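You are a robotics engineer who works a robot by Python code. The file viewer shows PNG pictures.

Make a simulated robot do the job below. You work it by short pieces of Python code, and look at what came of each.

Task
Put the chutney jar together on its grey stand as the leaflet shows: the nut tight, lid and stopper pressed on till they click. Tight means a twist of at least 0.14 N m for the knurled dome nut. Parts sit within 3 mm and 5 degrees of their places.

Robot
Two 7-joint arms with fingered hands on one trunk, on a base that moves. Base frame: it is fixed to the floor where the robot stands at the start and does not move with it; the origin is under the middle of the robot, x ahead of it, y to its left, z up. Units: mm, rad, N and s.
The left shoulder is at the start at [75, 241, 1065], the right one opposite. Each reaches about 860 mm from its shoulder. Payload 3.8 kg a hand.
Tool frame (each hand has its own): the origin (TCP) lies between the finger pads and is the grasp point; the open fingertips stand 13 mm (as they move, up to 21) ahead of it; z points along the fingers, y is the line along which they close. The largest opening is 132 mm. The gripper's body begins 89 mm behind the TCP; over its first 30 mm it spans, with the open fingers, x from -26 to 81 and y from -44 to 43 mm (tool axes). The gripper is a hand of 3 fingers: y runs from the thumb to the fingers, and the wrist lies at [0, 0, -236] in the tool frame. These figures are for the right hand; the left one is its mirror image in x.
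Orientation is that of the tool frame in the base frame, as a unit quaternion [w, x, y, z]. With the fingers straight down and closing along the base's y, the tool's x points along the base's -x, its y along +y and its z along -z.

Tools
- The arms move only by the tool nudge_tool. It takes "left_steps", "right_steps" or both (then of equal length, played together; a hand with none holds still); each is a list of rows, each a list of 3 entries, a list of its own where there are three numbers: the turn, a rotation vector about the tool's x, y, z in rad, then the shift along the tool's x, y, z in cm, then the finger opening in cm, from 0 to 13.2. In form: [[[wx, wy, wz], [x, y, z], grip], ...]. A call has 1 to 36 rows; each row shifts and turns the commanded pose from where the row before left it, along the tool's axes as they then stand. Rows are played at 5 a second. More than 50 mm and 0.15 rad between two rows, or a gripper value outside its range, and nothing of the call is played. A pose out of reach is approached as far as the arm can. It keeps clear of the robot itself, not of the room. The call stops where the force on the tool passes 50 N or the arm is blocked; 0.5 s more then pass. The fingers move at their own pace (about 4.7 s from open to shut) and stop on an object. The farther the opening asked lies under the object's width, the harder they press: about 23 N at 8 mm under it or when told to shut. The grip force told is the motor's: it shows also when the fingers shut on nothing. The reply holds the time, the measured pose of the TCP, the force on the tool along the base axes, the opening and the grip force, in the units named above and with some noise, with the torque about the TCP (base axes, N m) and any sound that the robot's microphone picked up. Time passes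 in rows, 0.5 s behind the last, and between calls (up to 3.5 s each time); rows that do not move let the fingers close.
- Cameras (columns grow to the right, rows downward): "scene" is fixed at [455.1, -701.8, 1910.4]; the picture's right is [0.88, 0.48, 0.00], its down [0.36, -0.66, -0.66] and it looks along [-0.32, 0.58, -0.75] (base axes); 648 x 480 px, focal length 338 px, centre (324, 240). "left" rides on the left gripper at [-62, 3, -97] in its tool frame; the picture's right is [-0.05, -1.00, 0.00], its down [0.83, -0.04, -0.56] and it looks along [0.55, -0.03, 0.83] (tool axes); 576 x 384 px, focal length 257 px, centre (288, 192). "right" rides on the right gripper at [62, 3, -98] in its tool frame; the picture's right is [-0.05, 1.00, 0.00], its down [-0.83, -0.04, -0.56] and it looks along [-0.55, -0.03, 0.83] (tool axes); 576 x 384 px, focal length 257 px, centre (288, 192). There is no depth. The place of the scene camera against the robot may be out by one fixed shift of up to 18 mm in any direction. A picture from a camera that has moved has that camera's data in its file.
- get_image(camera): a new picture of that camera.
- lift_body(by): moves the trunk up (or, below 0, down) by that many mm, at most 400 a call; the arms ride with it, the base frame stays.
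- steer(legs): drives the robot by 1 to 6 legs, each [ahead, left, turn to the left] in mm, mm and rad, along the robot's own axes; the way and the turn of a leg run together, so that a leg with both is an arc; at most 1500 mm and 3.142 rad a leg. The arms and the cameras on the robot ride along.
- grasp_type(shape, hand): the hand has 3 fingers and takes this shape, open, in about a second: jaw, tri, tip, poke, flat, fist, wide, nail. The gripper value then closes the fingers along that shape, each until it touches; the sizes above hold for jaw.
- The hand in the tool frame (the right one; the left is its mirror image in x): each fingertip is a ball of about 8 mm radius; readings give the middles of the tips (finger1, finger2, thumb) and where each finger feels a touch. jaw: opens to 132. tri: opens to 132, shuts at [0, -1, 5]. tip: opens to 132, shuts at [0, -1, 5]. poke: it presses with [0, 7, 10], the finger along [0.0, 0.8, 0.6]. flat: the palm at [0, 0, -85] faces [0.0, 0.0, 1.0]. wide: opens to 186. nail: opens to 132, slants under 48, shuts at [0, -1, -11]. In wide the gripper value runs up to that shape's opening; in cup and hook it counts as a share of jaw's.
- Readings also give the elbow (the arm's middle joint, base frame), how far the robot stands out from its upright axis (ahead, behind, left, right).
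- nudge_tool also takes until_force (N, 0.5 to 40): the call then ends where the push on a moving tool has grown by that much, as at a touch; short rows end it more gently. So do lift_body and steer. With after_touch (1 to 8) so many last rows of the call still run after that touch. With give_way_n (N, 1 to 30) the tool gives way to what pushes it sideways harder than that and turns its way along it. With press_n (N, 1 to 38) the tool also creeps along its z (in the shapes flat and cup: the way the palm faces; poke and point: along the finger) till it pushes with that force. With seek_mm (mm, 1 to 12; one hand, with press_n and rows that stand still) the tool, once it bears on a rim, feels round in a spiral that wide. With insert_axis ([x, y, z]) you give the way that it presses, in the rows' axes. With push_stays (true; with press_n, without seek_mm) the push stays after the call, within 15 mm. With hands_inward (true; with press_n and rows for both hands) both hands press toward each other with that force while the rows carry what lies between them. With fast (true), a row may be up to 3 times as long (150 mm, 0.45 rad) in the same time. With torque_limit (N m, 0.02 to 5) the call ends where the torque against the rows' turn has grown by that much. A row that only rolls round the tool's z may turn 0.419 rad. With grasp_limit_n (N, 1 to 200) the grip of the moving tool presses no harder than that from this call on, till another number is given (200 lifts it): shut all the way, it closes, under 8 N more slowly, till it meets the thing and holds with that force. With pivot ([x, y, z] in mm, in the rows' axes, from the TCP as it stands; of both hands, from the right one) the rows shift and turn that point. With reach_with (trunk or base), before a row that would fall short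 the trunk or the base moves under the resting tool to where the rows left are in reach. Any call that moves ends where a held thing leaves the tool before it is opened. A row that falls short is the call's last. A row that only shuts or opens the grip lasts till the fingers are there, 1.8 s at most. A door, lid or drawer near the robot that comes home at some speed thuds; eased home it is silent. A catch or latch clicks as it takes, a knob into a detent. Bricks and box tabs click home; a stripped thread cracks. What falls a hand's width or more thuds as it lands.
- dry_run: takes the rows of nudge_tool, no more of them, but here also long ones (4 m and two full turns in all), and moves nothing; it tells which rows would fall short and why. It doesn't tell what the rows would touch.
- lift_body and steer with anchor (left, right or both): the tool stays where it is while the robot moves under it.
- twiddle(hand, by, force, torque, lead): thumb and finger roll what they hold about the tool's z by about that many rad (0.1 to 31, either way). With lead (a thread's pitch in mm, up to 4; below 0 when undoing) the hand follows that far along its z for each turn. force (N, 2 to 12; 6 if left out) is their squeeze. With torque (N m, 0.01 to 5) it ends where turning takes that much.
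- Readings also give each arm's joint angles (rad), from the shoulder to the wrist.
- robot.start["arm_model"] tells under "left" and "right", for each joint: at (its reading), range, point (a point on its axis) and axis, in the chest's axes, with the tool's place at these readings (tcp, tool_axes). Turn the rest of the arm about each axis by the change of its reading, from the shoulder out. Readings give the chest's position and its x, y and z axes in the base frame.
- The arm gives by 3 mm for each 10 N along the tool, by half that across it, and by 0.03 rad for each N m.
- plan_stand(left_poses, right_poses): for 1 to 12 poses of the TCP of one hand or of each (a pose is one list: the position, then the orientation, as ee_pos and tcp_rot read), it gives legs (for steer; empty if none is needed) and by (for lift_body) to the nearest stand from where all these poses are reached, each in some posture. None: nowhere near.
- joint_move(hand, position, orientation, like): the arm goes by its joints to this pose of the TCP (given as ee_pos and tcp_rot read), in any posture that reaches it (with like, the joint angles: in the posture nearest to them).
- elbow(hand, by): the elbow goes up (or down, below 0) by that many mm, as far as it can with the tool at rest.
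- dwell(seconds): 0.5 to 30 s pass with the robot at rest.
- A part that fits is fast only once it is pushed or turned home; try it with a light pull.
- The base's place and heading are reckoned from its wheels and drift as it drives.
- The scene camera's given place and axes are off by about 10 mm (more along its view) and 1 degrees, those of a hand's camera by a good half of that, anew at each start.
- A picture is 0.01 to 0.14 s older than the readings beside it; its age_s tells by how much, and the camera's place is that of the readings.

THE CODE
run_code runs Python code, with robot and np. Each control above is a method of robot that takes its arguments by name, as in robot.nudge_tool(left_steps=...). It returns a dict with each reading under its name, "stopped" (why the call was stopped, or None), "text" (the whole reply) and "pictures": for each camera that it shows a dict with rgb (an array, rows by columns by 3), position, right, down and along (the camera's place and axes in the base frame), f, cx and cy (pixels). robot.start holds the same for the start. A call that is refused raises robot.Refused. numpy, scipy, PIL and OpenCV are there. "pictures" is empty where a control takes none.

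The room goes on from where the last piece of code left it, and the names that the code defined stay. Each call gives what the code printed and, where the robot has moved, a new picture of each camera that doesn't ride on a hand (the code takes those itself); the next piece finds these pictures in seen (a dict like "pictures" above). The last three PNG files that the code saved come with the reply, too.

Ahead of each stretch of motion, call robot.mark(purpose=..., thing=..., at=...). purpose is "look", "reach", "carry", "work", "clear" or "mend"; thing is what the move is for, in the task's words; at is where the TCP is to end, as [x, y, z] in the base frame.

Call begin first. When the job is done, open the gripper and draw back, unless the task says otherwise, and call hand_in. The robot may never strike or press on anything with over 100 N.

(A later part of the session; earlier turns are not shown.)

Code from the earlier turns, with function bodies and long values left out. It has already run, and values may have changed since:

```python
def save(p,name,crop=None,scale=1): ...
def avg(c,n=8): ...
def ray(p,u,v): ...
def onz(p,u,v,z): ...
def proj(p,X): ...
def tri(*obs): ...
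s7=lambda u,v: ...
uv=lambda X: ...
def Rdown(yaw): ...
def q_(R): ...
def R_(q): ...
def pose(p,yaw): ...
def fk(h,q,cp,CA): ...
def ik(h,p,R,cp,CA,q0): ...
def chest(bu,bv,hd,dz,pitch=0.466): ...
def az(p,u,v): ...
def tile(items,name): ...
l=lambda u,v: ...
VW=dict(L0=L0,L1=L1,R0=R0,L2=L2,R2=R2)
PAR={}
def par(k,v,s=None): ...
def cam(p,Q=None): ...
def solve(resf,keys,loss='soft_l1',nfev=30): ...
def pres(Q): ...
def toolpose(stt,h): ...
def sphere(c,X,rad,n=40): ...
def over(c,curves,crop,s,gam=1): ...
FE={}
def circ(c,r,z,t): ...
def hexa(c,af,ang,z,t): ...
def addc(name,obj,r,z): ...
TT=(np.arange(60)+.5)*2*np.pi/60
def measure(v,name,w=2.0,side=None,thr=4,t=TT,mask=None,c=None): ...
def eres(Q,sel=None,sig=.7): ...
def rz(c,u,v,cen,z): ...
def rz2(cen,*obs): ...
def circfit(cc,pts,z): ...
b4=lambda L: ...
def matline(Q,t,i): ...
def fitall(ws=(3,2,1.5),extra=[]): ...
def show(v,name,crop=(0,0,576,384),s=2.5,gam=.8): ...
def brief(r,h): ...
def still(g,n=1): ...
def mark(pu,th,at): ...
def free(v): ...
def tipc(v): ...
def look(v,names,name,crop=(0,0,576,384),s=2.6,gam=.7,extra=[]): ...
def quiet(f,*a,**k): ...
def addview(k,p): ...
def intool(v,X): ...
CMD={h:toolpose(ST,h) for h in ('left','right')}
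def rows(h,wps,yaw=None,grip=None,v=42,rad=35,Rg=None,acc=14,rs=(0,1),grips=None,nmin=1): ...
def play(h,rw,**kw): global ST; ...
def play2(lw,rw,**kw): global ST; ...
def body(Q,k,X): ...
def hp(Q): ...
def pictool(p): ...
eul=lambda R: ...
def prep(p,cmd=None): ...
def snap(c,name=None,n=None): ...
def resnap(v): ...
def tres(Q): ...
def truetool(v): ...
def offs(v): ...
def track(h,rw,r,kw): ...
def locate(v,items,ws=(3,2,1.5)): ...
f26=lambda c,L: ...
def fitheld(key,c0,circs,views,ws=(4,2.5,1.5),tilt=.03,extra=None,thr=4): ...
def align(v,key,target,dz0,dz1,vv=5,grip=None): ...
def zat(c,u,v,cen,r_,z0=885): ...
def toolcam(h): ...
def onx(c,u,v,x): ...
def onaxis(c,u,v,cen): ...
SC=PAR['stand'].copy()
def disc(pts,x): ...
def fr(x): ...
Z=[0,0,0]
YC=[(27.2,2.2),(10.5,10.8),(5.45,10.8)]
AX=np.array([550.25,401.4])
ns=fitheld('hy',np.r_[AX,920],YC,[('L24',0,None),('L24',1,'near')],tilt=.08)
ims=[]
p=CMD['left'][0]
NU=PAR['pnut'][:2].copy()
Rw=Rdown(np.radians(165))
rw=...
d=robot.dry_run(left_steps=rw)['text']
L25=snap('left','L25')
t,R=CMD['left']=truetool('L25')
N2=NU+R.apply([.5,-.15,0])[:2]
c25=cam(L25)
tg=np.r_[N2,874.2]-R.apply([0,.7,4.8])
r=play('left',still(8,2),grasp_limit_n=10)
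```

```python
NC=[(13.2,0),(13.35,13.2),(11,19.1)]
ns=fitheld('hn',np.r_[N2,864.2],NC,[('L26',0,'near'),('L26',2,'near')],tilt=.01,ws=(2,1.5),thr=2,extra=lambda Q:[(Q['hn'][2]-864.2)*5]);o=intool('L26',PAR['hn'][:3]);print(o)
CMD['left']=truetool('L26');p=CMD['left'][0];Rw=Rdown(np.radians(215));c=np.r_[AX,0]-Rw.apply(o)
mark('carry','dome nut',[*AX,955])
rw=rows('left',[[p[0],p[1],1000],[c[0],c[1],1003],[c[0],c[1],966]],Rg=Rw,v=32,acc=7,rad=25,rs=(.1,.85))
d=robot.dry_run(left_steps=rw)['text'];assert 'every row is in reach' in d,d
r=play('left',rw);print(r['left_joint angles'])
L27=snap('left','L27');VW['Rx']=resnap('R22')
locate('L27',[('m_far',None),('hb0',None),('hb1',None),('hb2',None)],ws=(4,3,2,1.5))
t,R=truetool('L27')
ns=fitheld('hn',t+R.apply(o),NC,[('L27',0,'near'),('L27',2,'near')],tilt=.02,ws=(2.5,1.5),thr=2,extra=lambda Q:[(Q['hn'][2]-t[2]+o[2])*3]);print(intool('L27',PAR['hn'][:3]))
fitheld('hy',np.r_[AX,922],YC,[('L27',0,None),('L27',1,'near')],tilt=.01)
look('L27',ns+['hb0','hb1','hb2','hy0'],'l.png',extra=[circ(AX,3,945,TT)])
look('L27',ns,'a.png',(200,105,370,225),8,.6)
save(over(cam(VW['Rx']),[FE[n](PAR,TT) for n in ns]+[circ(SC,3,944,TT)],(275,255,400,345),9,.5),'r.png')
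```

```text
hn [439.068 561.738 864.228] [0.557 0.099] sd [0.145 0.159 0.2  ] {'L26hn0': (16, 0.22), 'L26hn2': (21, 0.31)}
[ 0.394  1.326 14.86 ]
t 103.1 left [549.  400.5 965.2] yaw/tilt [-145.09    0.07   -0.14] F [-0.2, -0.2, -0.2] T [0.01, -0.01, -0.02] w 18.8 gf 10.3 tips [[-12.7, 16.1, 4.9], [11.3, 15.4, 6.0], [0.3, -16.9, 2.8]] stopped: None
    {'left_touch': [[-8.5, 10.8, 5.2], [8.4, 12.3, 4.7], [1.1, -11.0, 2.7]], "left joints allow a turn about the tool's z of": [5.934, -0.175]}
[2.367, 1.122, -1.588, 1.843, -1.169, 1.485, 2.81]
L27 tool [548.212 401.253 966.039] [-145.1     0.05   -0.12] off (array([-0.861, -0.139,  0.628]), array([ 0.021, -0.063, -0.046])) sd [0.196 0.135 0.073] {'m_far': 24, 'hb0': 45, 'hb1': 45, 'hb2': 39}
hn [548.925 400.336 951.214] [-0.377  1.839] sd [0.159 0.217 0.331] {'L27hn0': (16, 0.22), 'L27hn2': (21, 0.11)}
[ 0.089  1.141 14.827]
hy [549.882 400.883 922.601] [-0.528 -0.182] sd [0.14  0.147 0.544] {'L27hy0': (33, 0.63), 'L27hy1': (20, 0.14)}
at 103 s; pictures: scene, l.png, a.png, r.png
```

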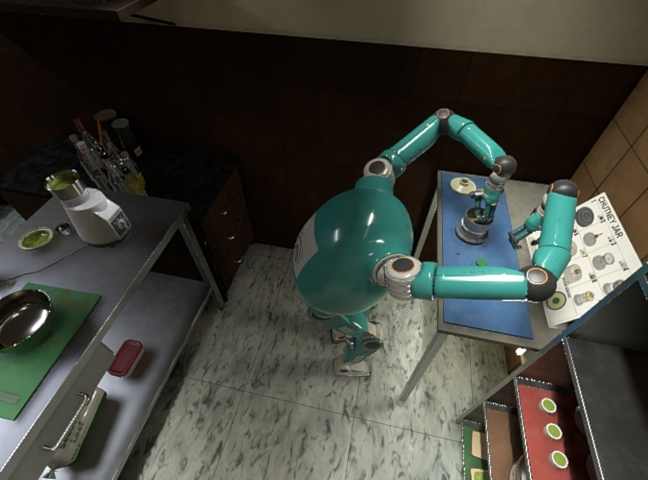

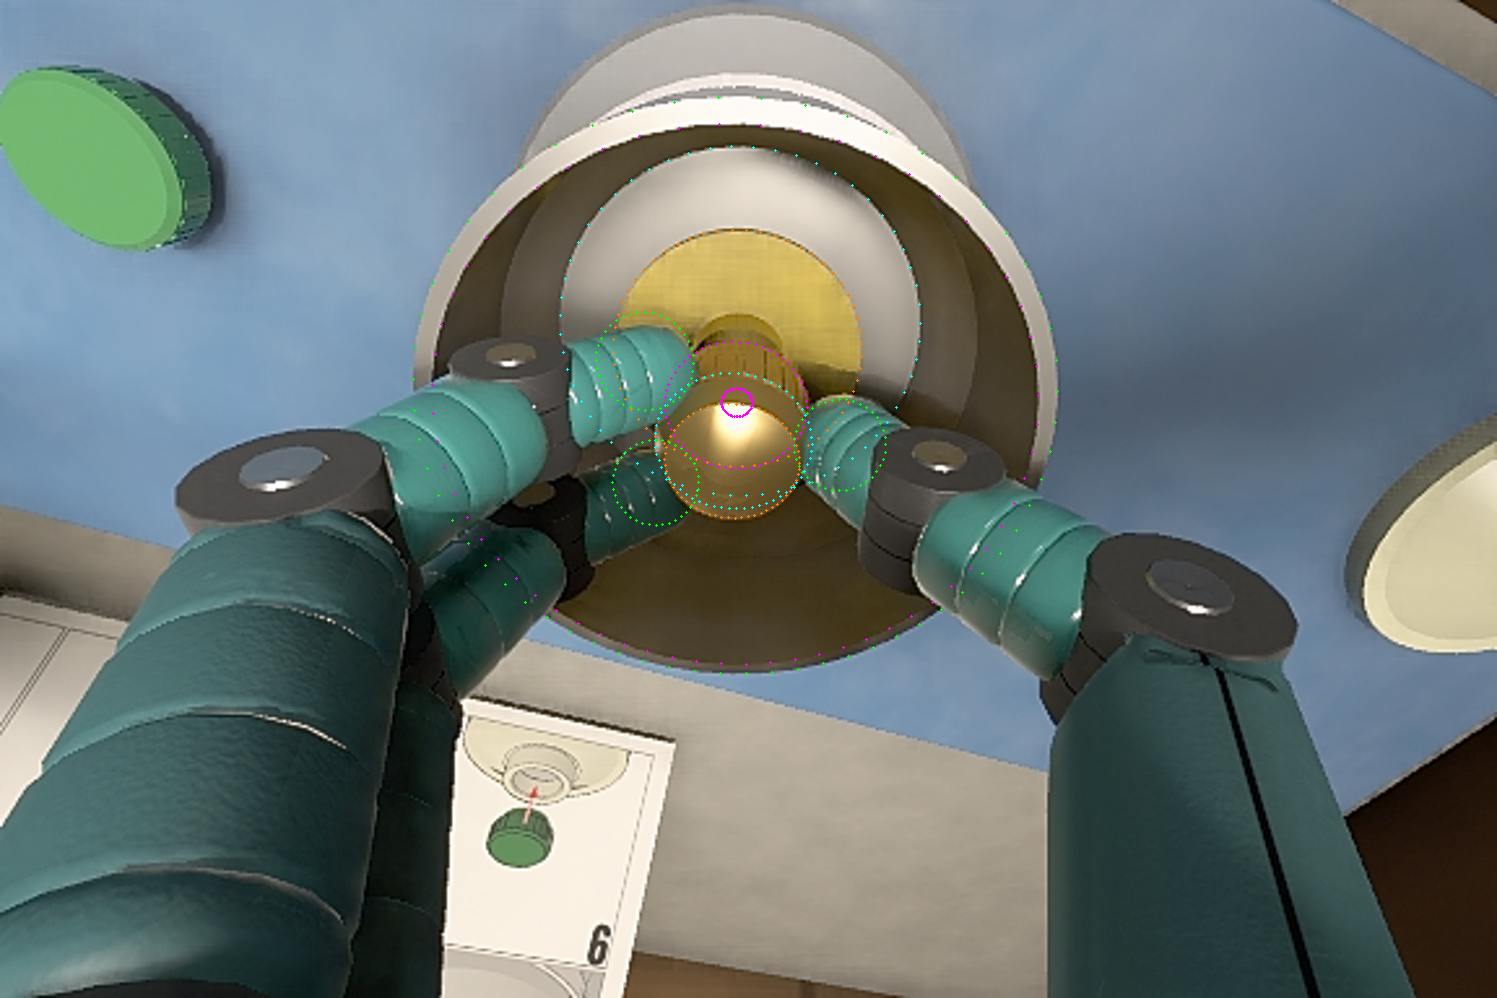

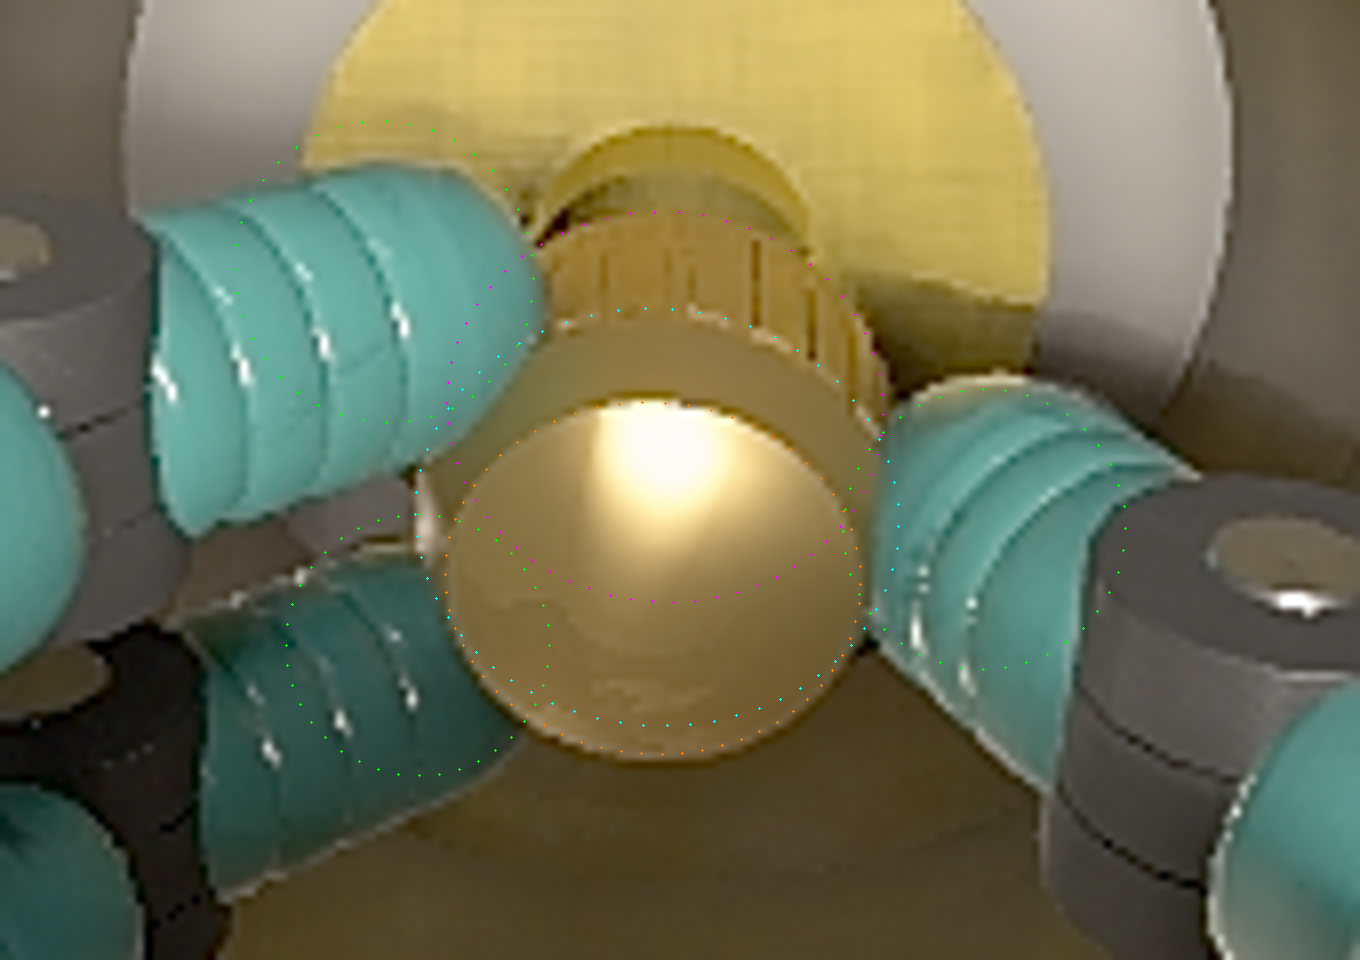

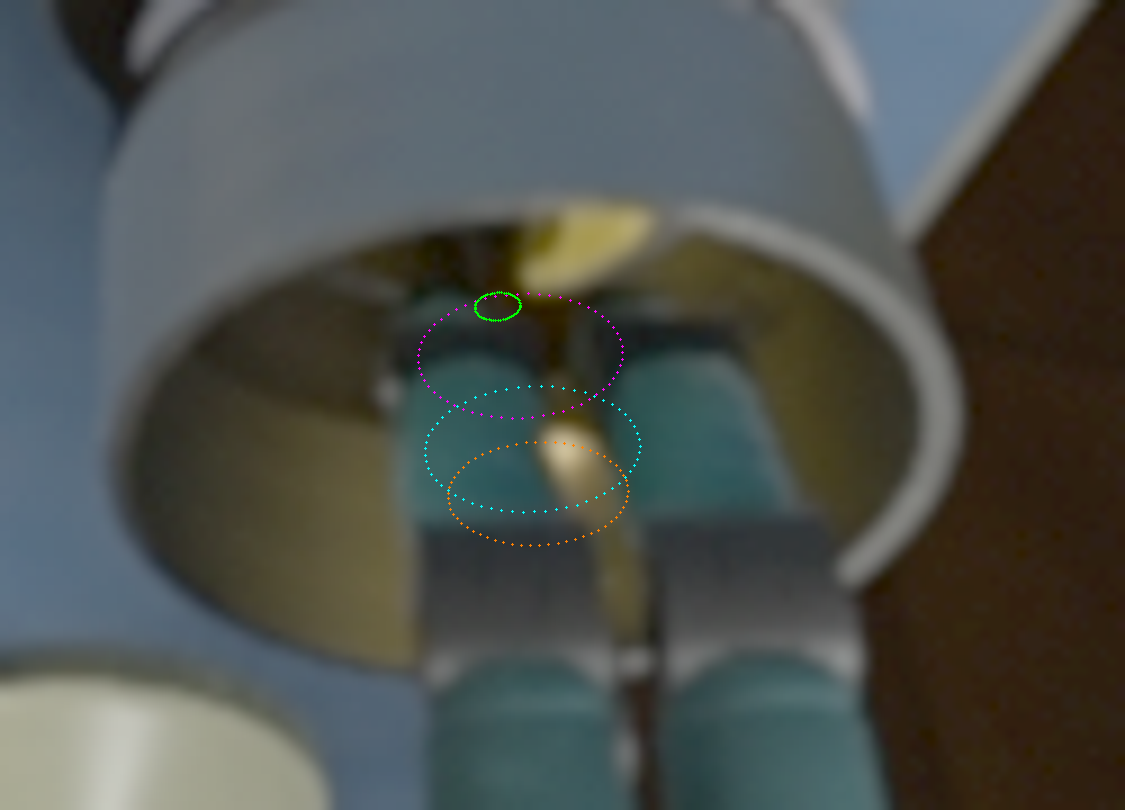

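```python
AX2=np.array([549.7,401.05]);PAR['hn'][3:]=0
r=play('left',align('L27','hn',AX2,3,19,vv=3),until_force=3.5)
def nutstate(v,name='l.png'):
    snap('left',v)
    locate(v,[('m_far',None),('hb0',None),('hb1',None),('hb2',None)],ws=(4,3,2,1.5))
    t,R=truetool(v)
    ns=fitheld('hn',t+R.apply(o),NC,[(v,0,'near'),(v,2,'near')],tilt=.02,ws=(2.5,1.5),thr=2,extra=lambda Q:[(Q['hn'][2]-t[2]+o[2])*2]);print(intool(v,PAR['hn'][:3]))
    look(v,ns+['hb0','hb1','hb2','hy0','hy1'],name)
    save(over(cam(VW[v]),[],(200,105,370,225),7,.6),'a.png')
nutstate('L28')
```

```text
shift [0.775 0.714 0.   ]
t 105.2 left [551.5 401.3 953. ] yaw/tilt [-145.09   -0.03   -0.11] F [-0.6, -1.1, -0.8] T [0.01, 0.0, 0.03] w 18.8 gf 9.9 tips [[-12.7, 16.1, 4.9], [11.3, 15.4, 6.0], [0.3, -16.9, 2.8]] stopped: stopped in row 8 (left hand): the force on the tool changed by as much as was asked; the commanded pose now lies on the row's line, as far along as the tool got
    {'left_touch': [[-8.2, 11.0, 4.9], [8.3, 12.7, 4.6], [1.5, -10.5, 3.1]], "left joints allow a turn about the tool's z of": [5.934, -0.175], 'stopped in row 8 (left hand)': "the force on the tool changed by as much as was asked; the commanded pose now lies on the row's line, as far along as the tool got"}
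L28 tool [549.364 401.825 953.427] [-145.14    0.02   -0.18] off (array([-1.052,  0.092,  0.601]), array([-0.034, -0.005, -0.021])) sd [0.179 0.122 0.062] {'m_far': 18, 'hb0': 44, 'hb1': 45, 'hb2': 39}
hn [550.159 401.149 938.617] [-0.097  0.969] sd [0.192 0.25  0.491] {'L28hn0': (14, 0.11), 'L28hn2': (21, 0.09)}
[ 0.298  0.973 14.812]
at 105 s; pictures: scene, l.png, a.png
```

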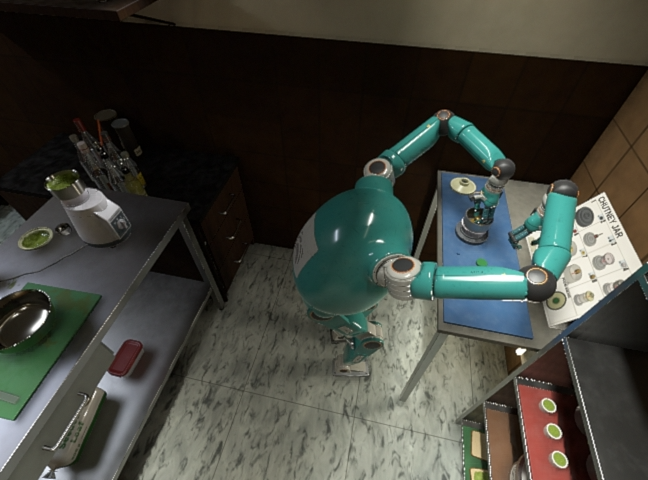

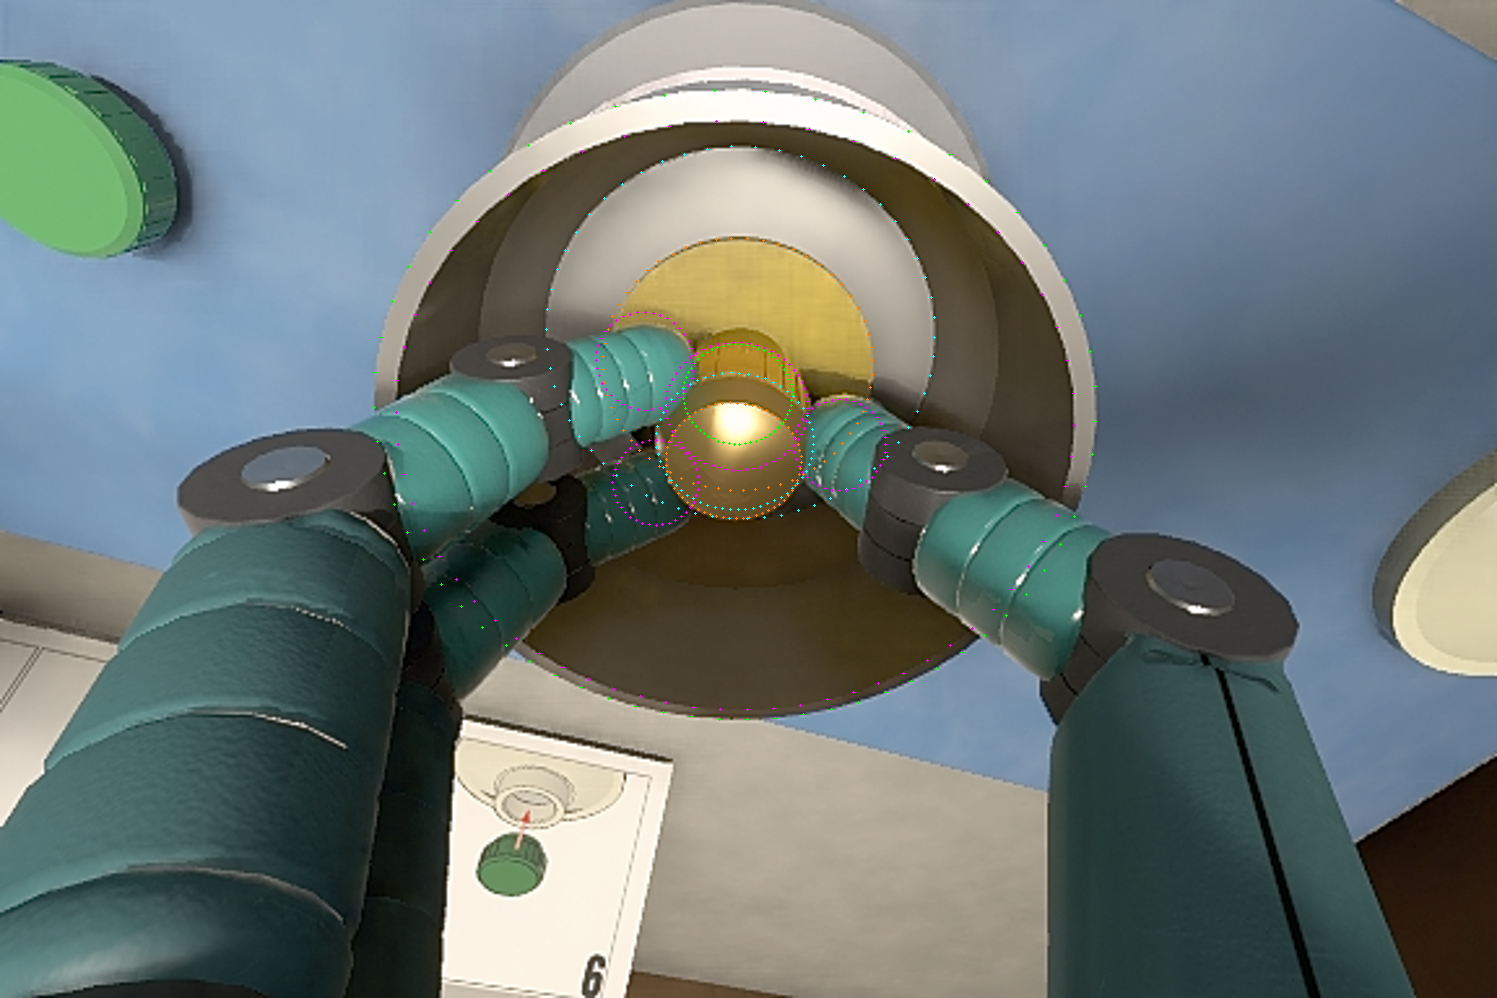

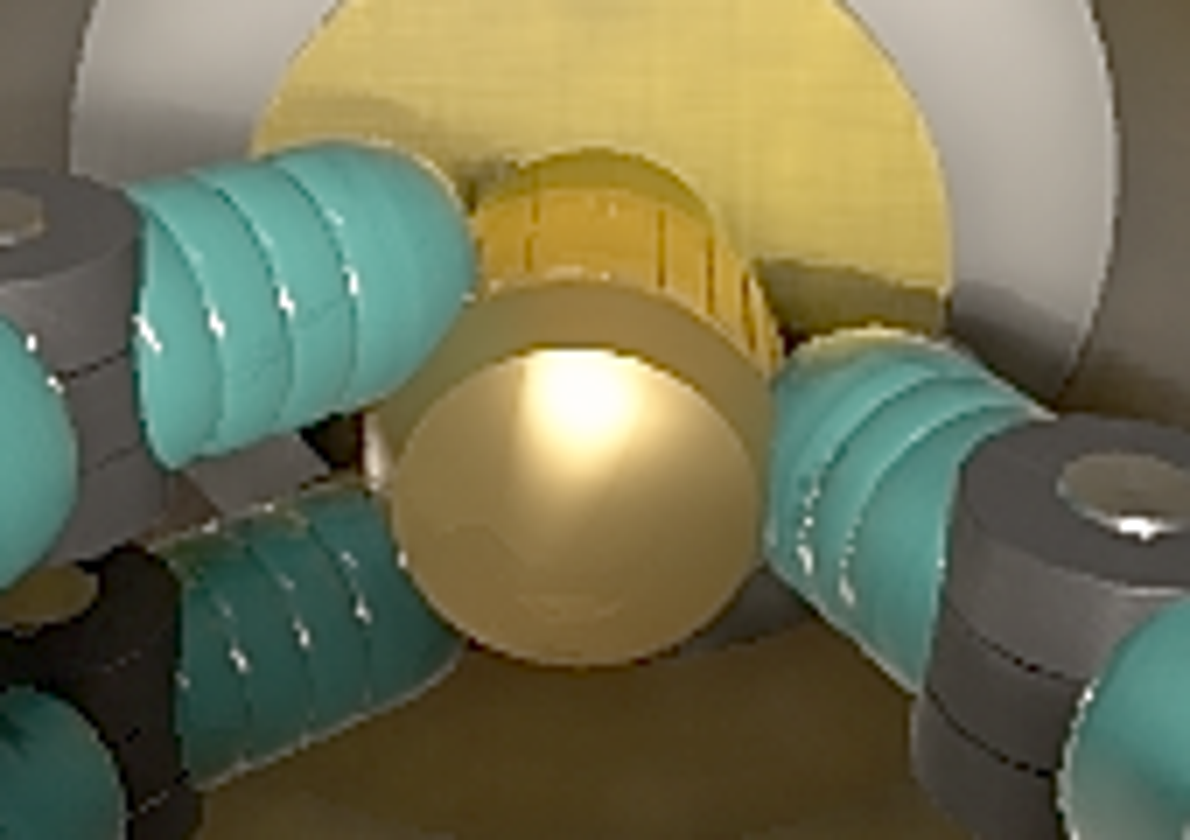

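```python
mark('work','dome nut',[*AX2,948])
tr=lambda a,g:[[0,0,float(a)],[0,0,0],g/10]
rw=[tr(a,8) for a in [0,.1,.2]+[.32]*16+[.2,.1]]
r=play('left',rw,press_n=4,torque_limit=.12,pivot=[.3,1.1,0])
CMD['left']=toolpose(r,'left')
nutstate('L29')
```

```text
t 109.9 left [549.9 401.6 953.1] yaw/tilt [-112.84   -0.03    0.16] F [-0.6, 0.4, 3.1] T [0.02, 0.0, 0.03] w 19.0 gf 10.1 tips [[-12.7, 16.1, 4.9], [11.3, 15.4, 6.0], [0.3, -16.9, 2.8]] stopped: None
    {'left_touch': [[-9.0, 10.5, 4.8], [7.9, 11.9, 4.5], [0.6, -10.4, 3.8]], "left joints allow a turn about the tool's z of": [0.175, -5.934]}
L29 tool [549.258 401.592 951.911] [-112.91   -0.15    0.23] off (array([-0.195,  0.307, -0.518]), array([ 0.078, -0.09 , -0.086])) sd [0.15  0.131 0.062] {'m_far': 27, 'hb0': 46, 'hb1': 40, 'hb2': 41}
hn [550.564 401.331 937.121] [-1.385 -0.205] sd [0.202 0.235 0.49 ] {'L29hn0': (16, 0.21), 'L29hn2': (22, 0.08)}
[ 0.198  1.291 14.792]
at 110 s; pictures: scene, l.png, a.png
```

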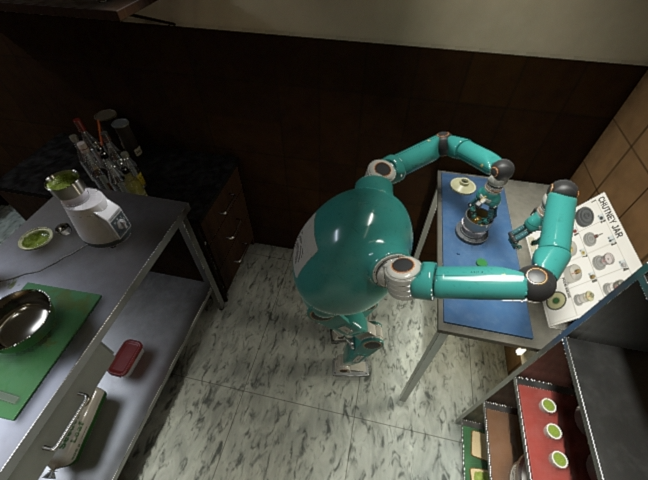

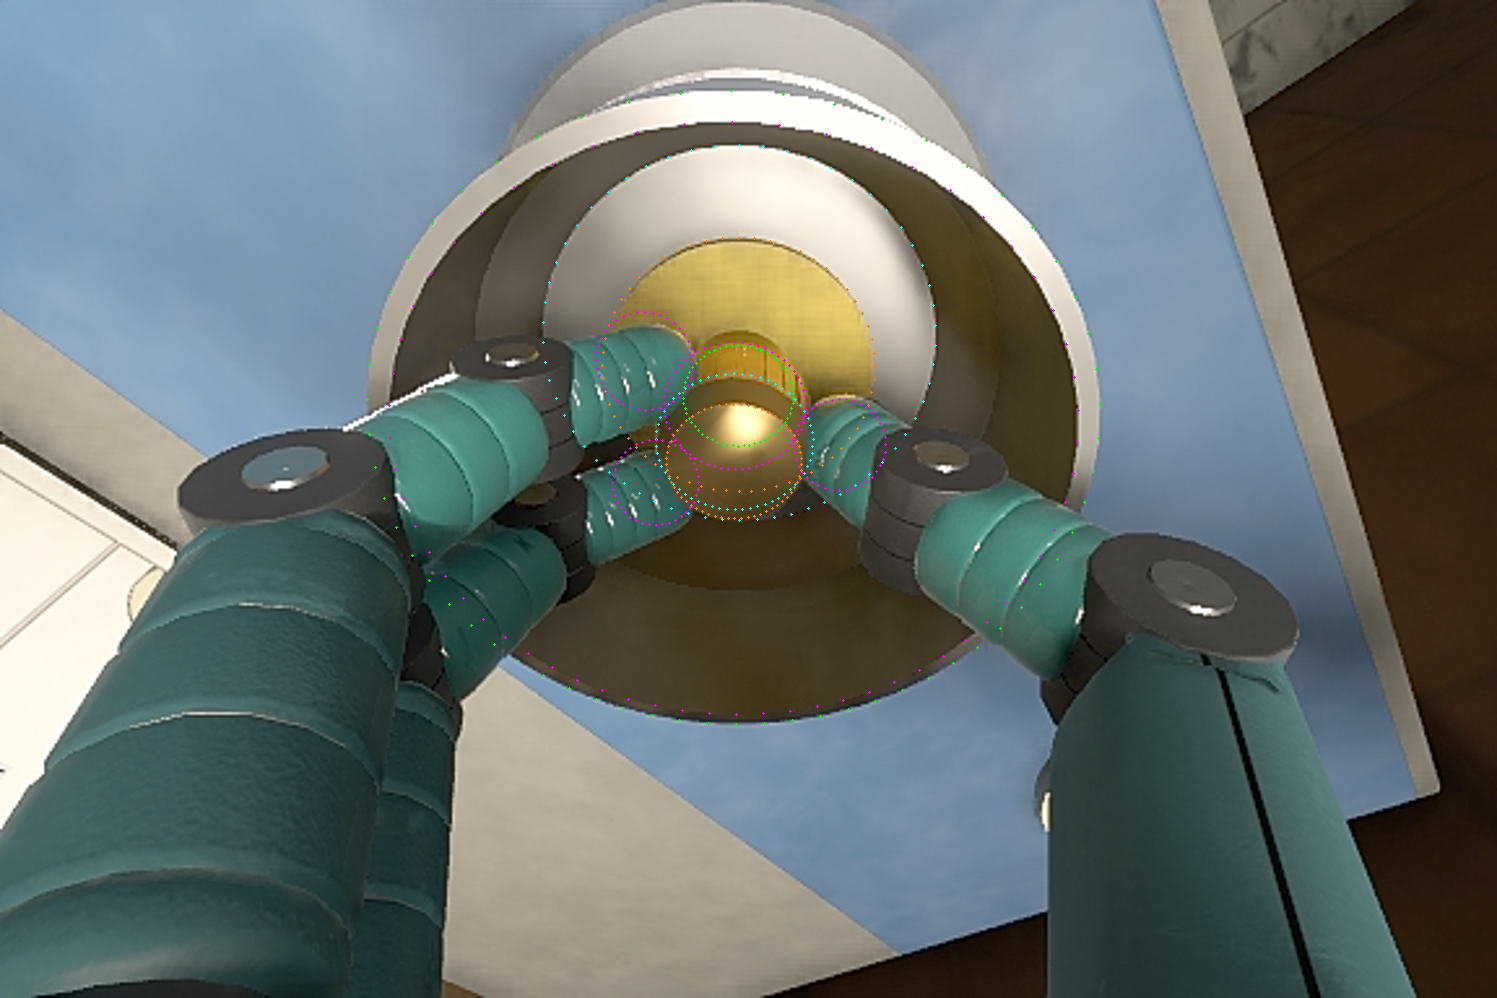

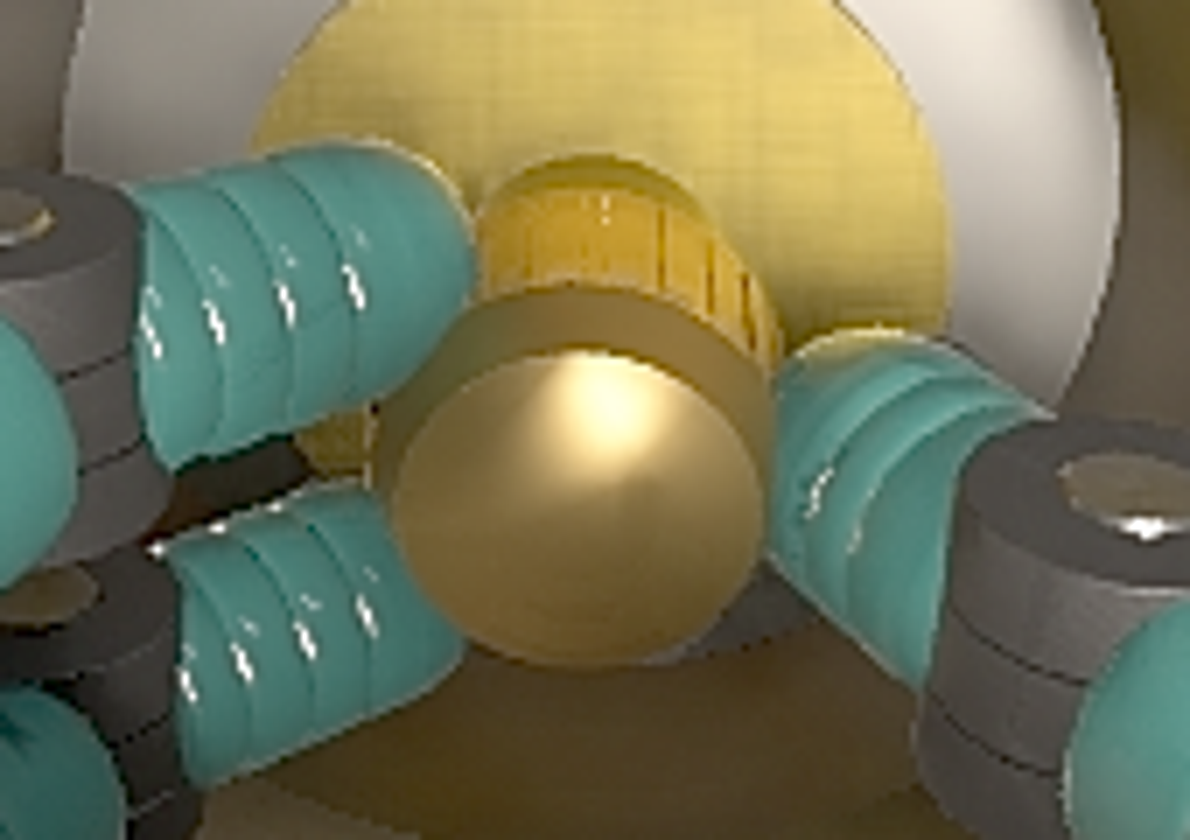

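```python
def stroke(v,back=5.72):
    n=int(np.ceil((back-.4)/.41))
    rw=[[Z,[0,0,-.09],.8]]+still(30)+[tr(-a,30) for a in [.2]+[(back-.4)/n]*n+[.2]]+still(8,2)
    r=play('left',rw,pivot=[.3,1.1,0])
    assert r['stopped'] is None and r['left_grasp_force']>6 and 16<r['left_width']<24
    snap('left',v+'a');locate(v+'a',[('m_far',None),('hb0',None),('hb1',None),('hb2',None)],ws=(4,3,2,1.5))
    rw=[tr(a,8) for a in [.1,.2]+[.32]*16+[.2,.1]]
    r=play('left',rw,press_n=4,torque_limit=.12,pivot=[.3,1.1,0])
    CMD['left']=toolpose(r,'left')
    nutstate(v);return r
r=stroke('L30')
```

```text
t 116.2 left [551.5 401.9 950.3] yaw/tilt [-144.72    0.03    0.11] F [-0.1, -0.6, -0.1] T [0.01, -0.02, 0.0] w 18.6 gf 6.7 tips [[-11.7, 17.7, 5.1], [11.7, 14.9, 4.5], [-0.3, -18.1, 3.5]] stopped: None
    {'left_mean force': [0.08, -0.03, -0.12], 'left_touch': [[-7.9, 12.5, 4.9], [6.7, 10.1, 5.7], [-0.2, -10.7, 3.8]], 'right_mean force': [-0.15, 0.0, 0.01], "left joints allow a turn about the tool's z of": [5.934, -0.175]}
L30a tool [550.43  402.317 951.007] [-144.85   -0.12    0.08] off (array([-0.852,  0.326, -0.391]), array([ 0.005, -0.12 ,  0.01 ])) sd [0.176 0.12  0.059] {'m_far': 18, 'hb0': 46, 'hb1': 43, 'hb2': 39}
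t 120.6 left [549.5 402.2 948.7] yaw/tilt [-112.43   -0.19    0.13] F [-0.6, 0.9, 3.6] T [0.0, -0.01, 0.04] w 18.0 gf 9.6 tips [[-12.1, 16.4, 4.4], [11.5, 13.5, 5.3], [-0.3, -18.1, 3.5]] stopped: None
    {'left_touch': [[-7.3, 11.2, 5.0], [7.8, 10.4, 4.3], [0.6, -10.7, 4.3]], "left joints allow a turn about the tool's z of": [0.175, -5.76]}
L30 tool [549.867 402.166 949.054] [-112.48   -0.19    0.12] off (array([0.103, 0.286, 0.463]), array([ 0.022, -0.035, -0.06 ])) sd [0.139 0.123 0.057] {'m_far': 29, 'hb0': 45, 'hb1': 43, 'hb2': 41}
hn [551.017 401.207 934.287] [-1.4   -1.146] sd [0.208 0.237 0.492] {'L30hn0': (15, 0.52), 'L30hn2': (22, 0.16)}
[-0.493  1.397 14.769]
at 121 s; pictures: scene, l.png, a.png
```

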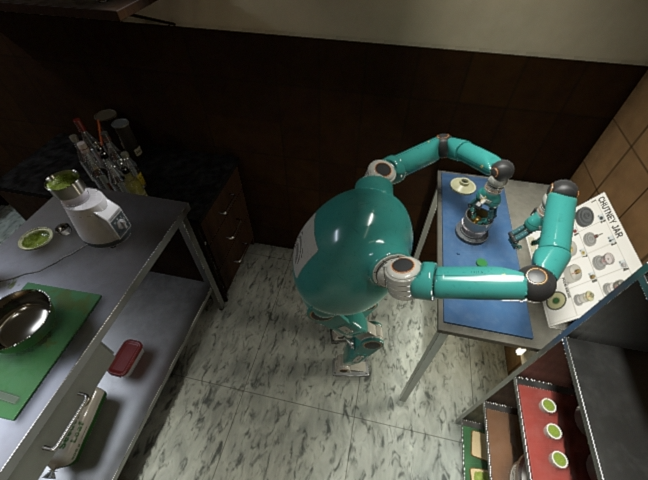

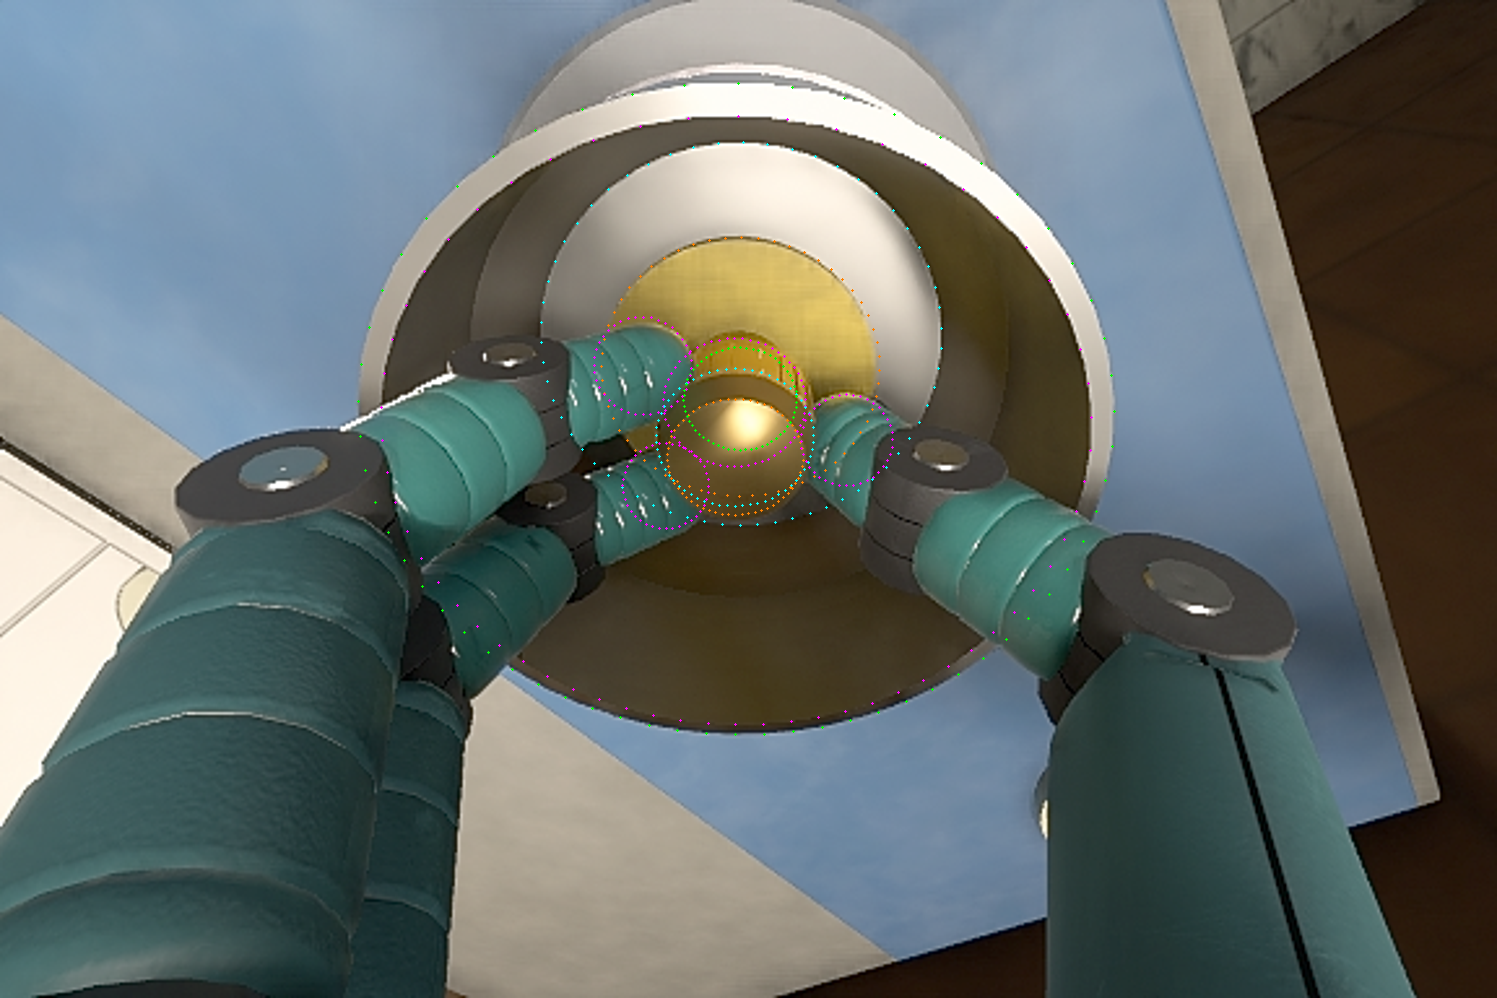

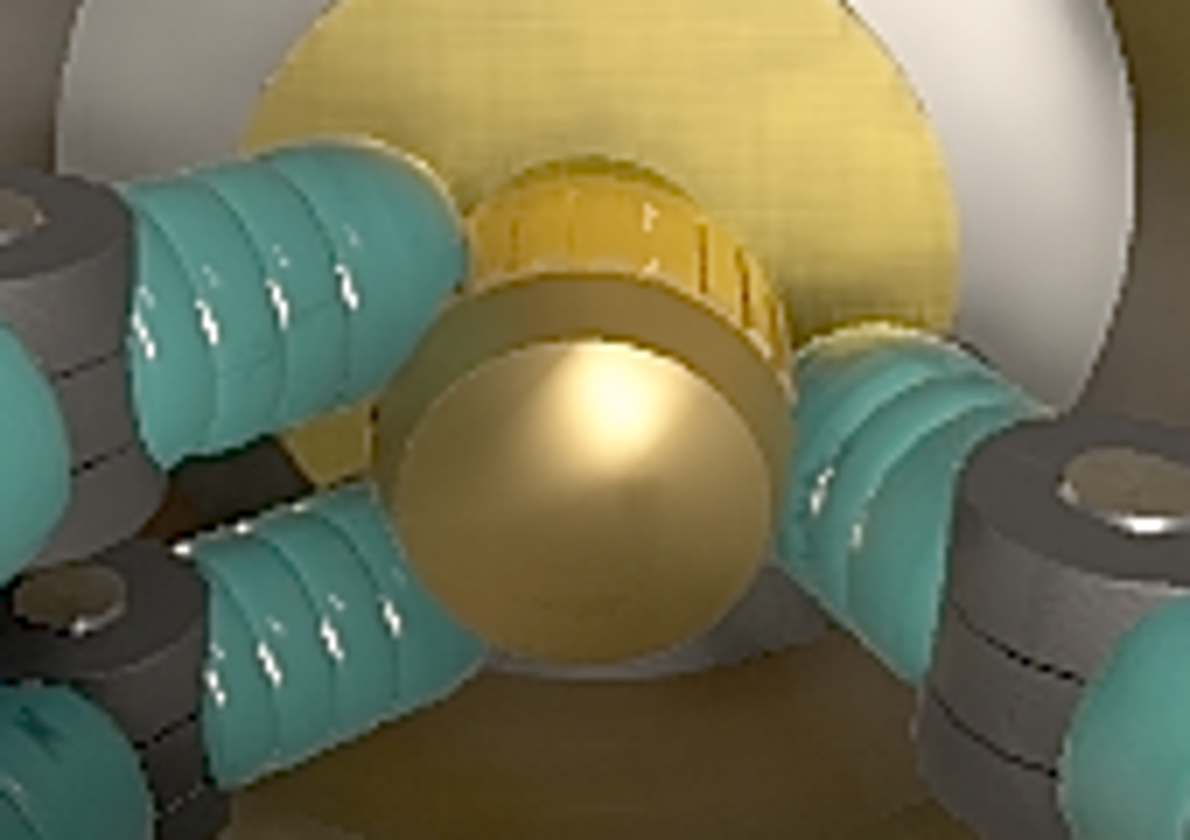

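```python
def stroke(v,back=5.72,corr=[0,0],lim=.12,gl=15):
    n=int(np.ceil((back-.4)/.41))
    rw=[[Z,[0,0,-.1],.8]]+still(30)+[[[0,0,-.1],[corr[0]/10,corr[1]/10,-.08],3.0]]+[tr(-a,30) for a in [(back-.3)/(n+1)]*(n+1)+[.2]]+still(8,2)
    r=play('left',rw,pivot=[.3,1.1,0],grasp_limit_n=gl)
    assert r['stopped'] is None and r['left_grasp_force']>6 and 14<r['left_width']<24
    snap('left',v+'a');locate(v+'a',[('m_far',None),('hb0',None),('hb1',None),('hb2',None)],ws=(4,3,2,1.5))
    rw=[tr(a,8) for a in [.1,.2]+[.256]*20+[.2,.1]]
    r=play('left',rw,press_n=5,torque_limit=lim,pivot=[.3,1.1,0])
    CMD['left']=toolpose(r,'left')
    nutstate(v);return r
Rpre=resnap('R22')
r=stroke('L31',corr=[-1.0,.3])
```

```text
t 126.3 left [551.8 401.4 949.2] yaw/tilt [-144.72    0.11   -0.03] F [-0.2, -1.3, -0.3] T [-0.01, -0.03, 0.03] w 20.2 gf 13.0 tips [[-12.4, 16.8, 4.5], [12.3, 16.3, 4.2], [0.2, -17.0, 2.9]] stopped: None
    {'left_mean force': [-0.21, 0.03, 0.1], 'left_touch': [[-8.0, 11.3, 4.3], [7.0, 11.4, 4.2], [-0.2, -9.7, 2.1]], 'right_mean force': [-0.22, -0.02, -0.07], "left joints allow a turn about the tool's z of": [5.934, -0.175]}
L31a tool [550.399 402.775 949.166] [-144.71    0.05   -0.05] off (array([-0.304,  1.111, -0.432]), array([-0.065,  0.019, -0.007])) sd [0.172 0.115 0.055] {'m_far': 17, 'hb0': 47, 'hb1': 48, 'hb2': 39}
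t 131.5 left [550.1 401.2 945. ] yaw/tilt [-112.33   -0.16   -0.03] F [0.6, 2.0, 3.9] T [0.02, 0.01, 0.03] w 18.6 gf 15.1 tips [[-12.5, 15.9, 4.3], [12.1, 14.5, 4.9], [0.2, -17.0, 2.9]] stopped: None
    {'left_touch': [[-8.6, 12.6, 3.9], [8.2, 10.3, 4.0], [0.0, -9.8, 3.6]], "left joints allow a turn about the tool's z of": [0.175, -5.76]}
L31 tool [549.923 402.002 946.59 ] [-112.37   -0.23    0.13] off (array([-0.201,  0.922,  1.106]), array([ 0.121, -0.064, -0.044])) sd [0.139 0.125 0.057] {'m_far': 28, 'hb0': 45, 'hb1': 41, 'hb2': 41}
hn [551.207 402.098 931.946] [-1.016  2.24 ] sd [0.214 0.234 0.506] {'L31hn0': (14, 0.33), 'L31hn2': (22, 0.13)}
[ 0.524  1.109 14.649]
at 132 s; pictures: scene, l.png, a.png
```

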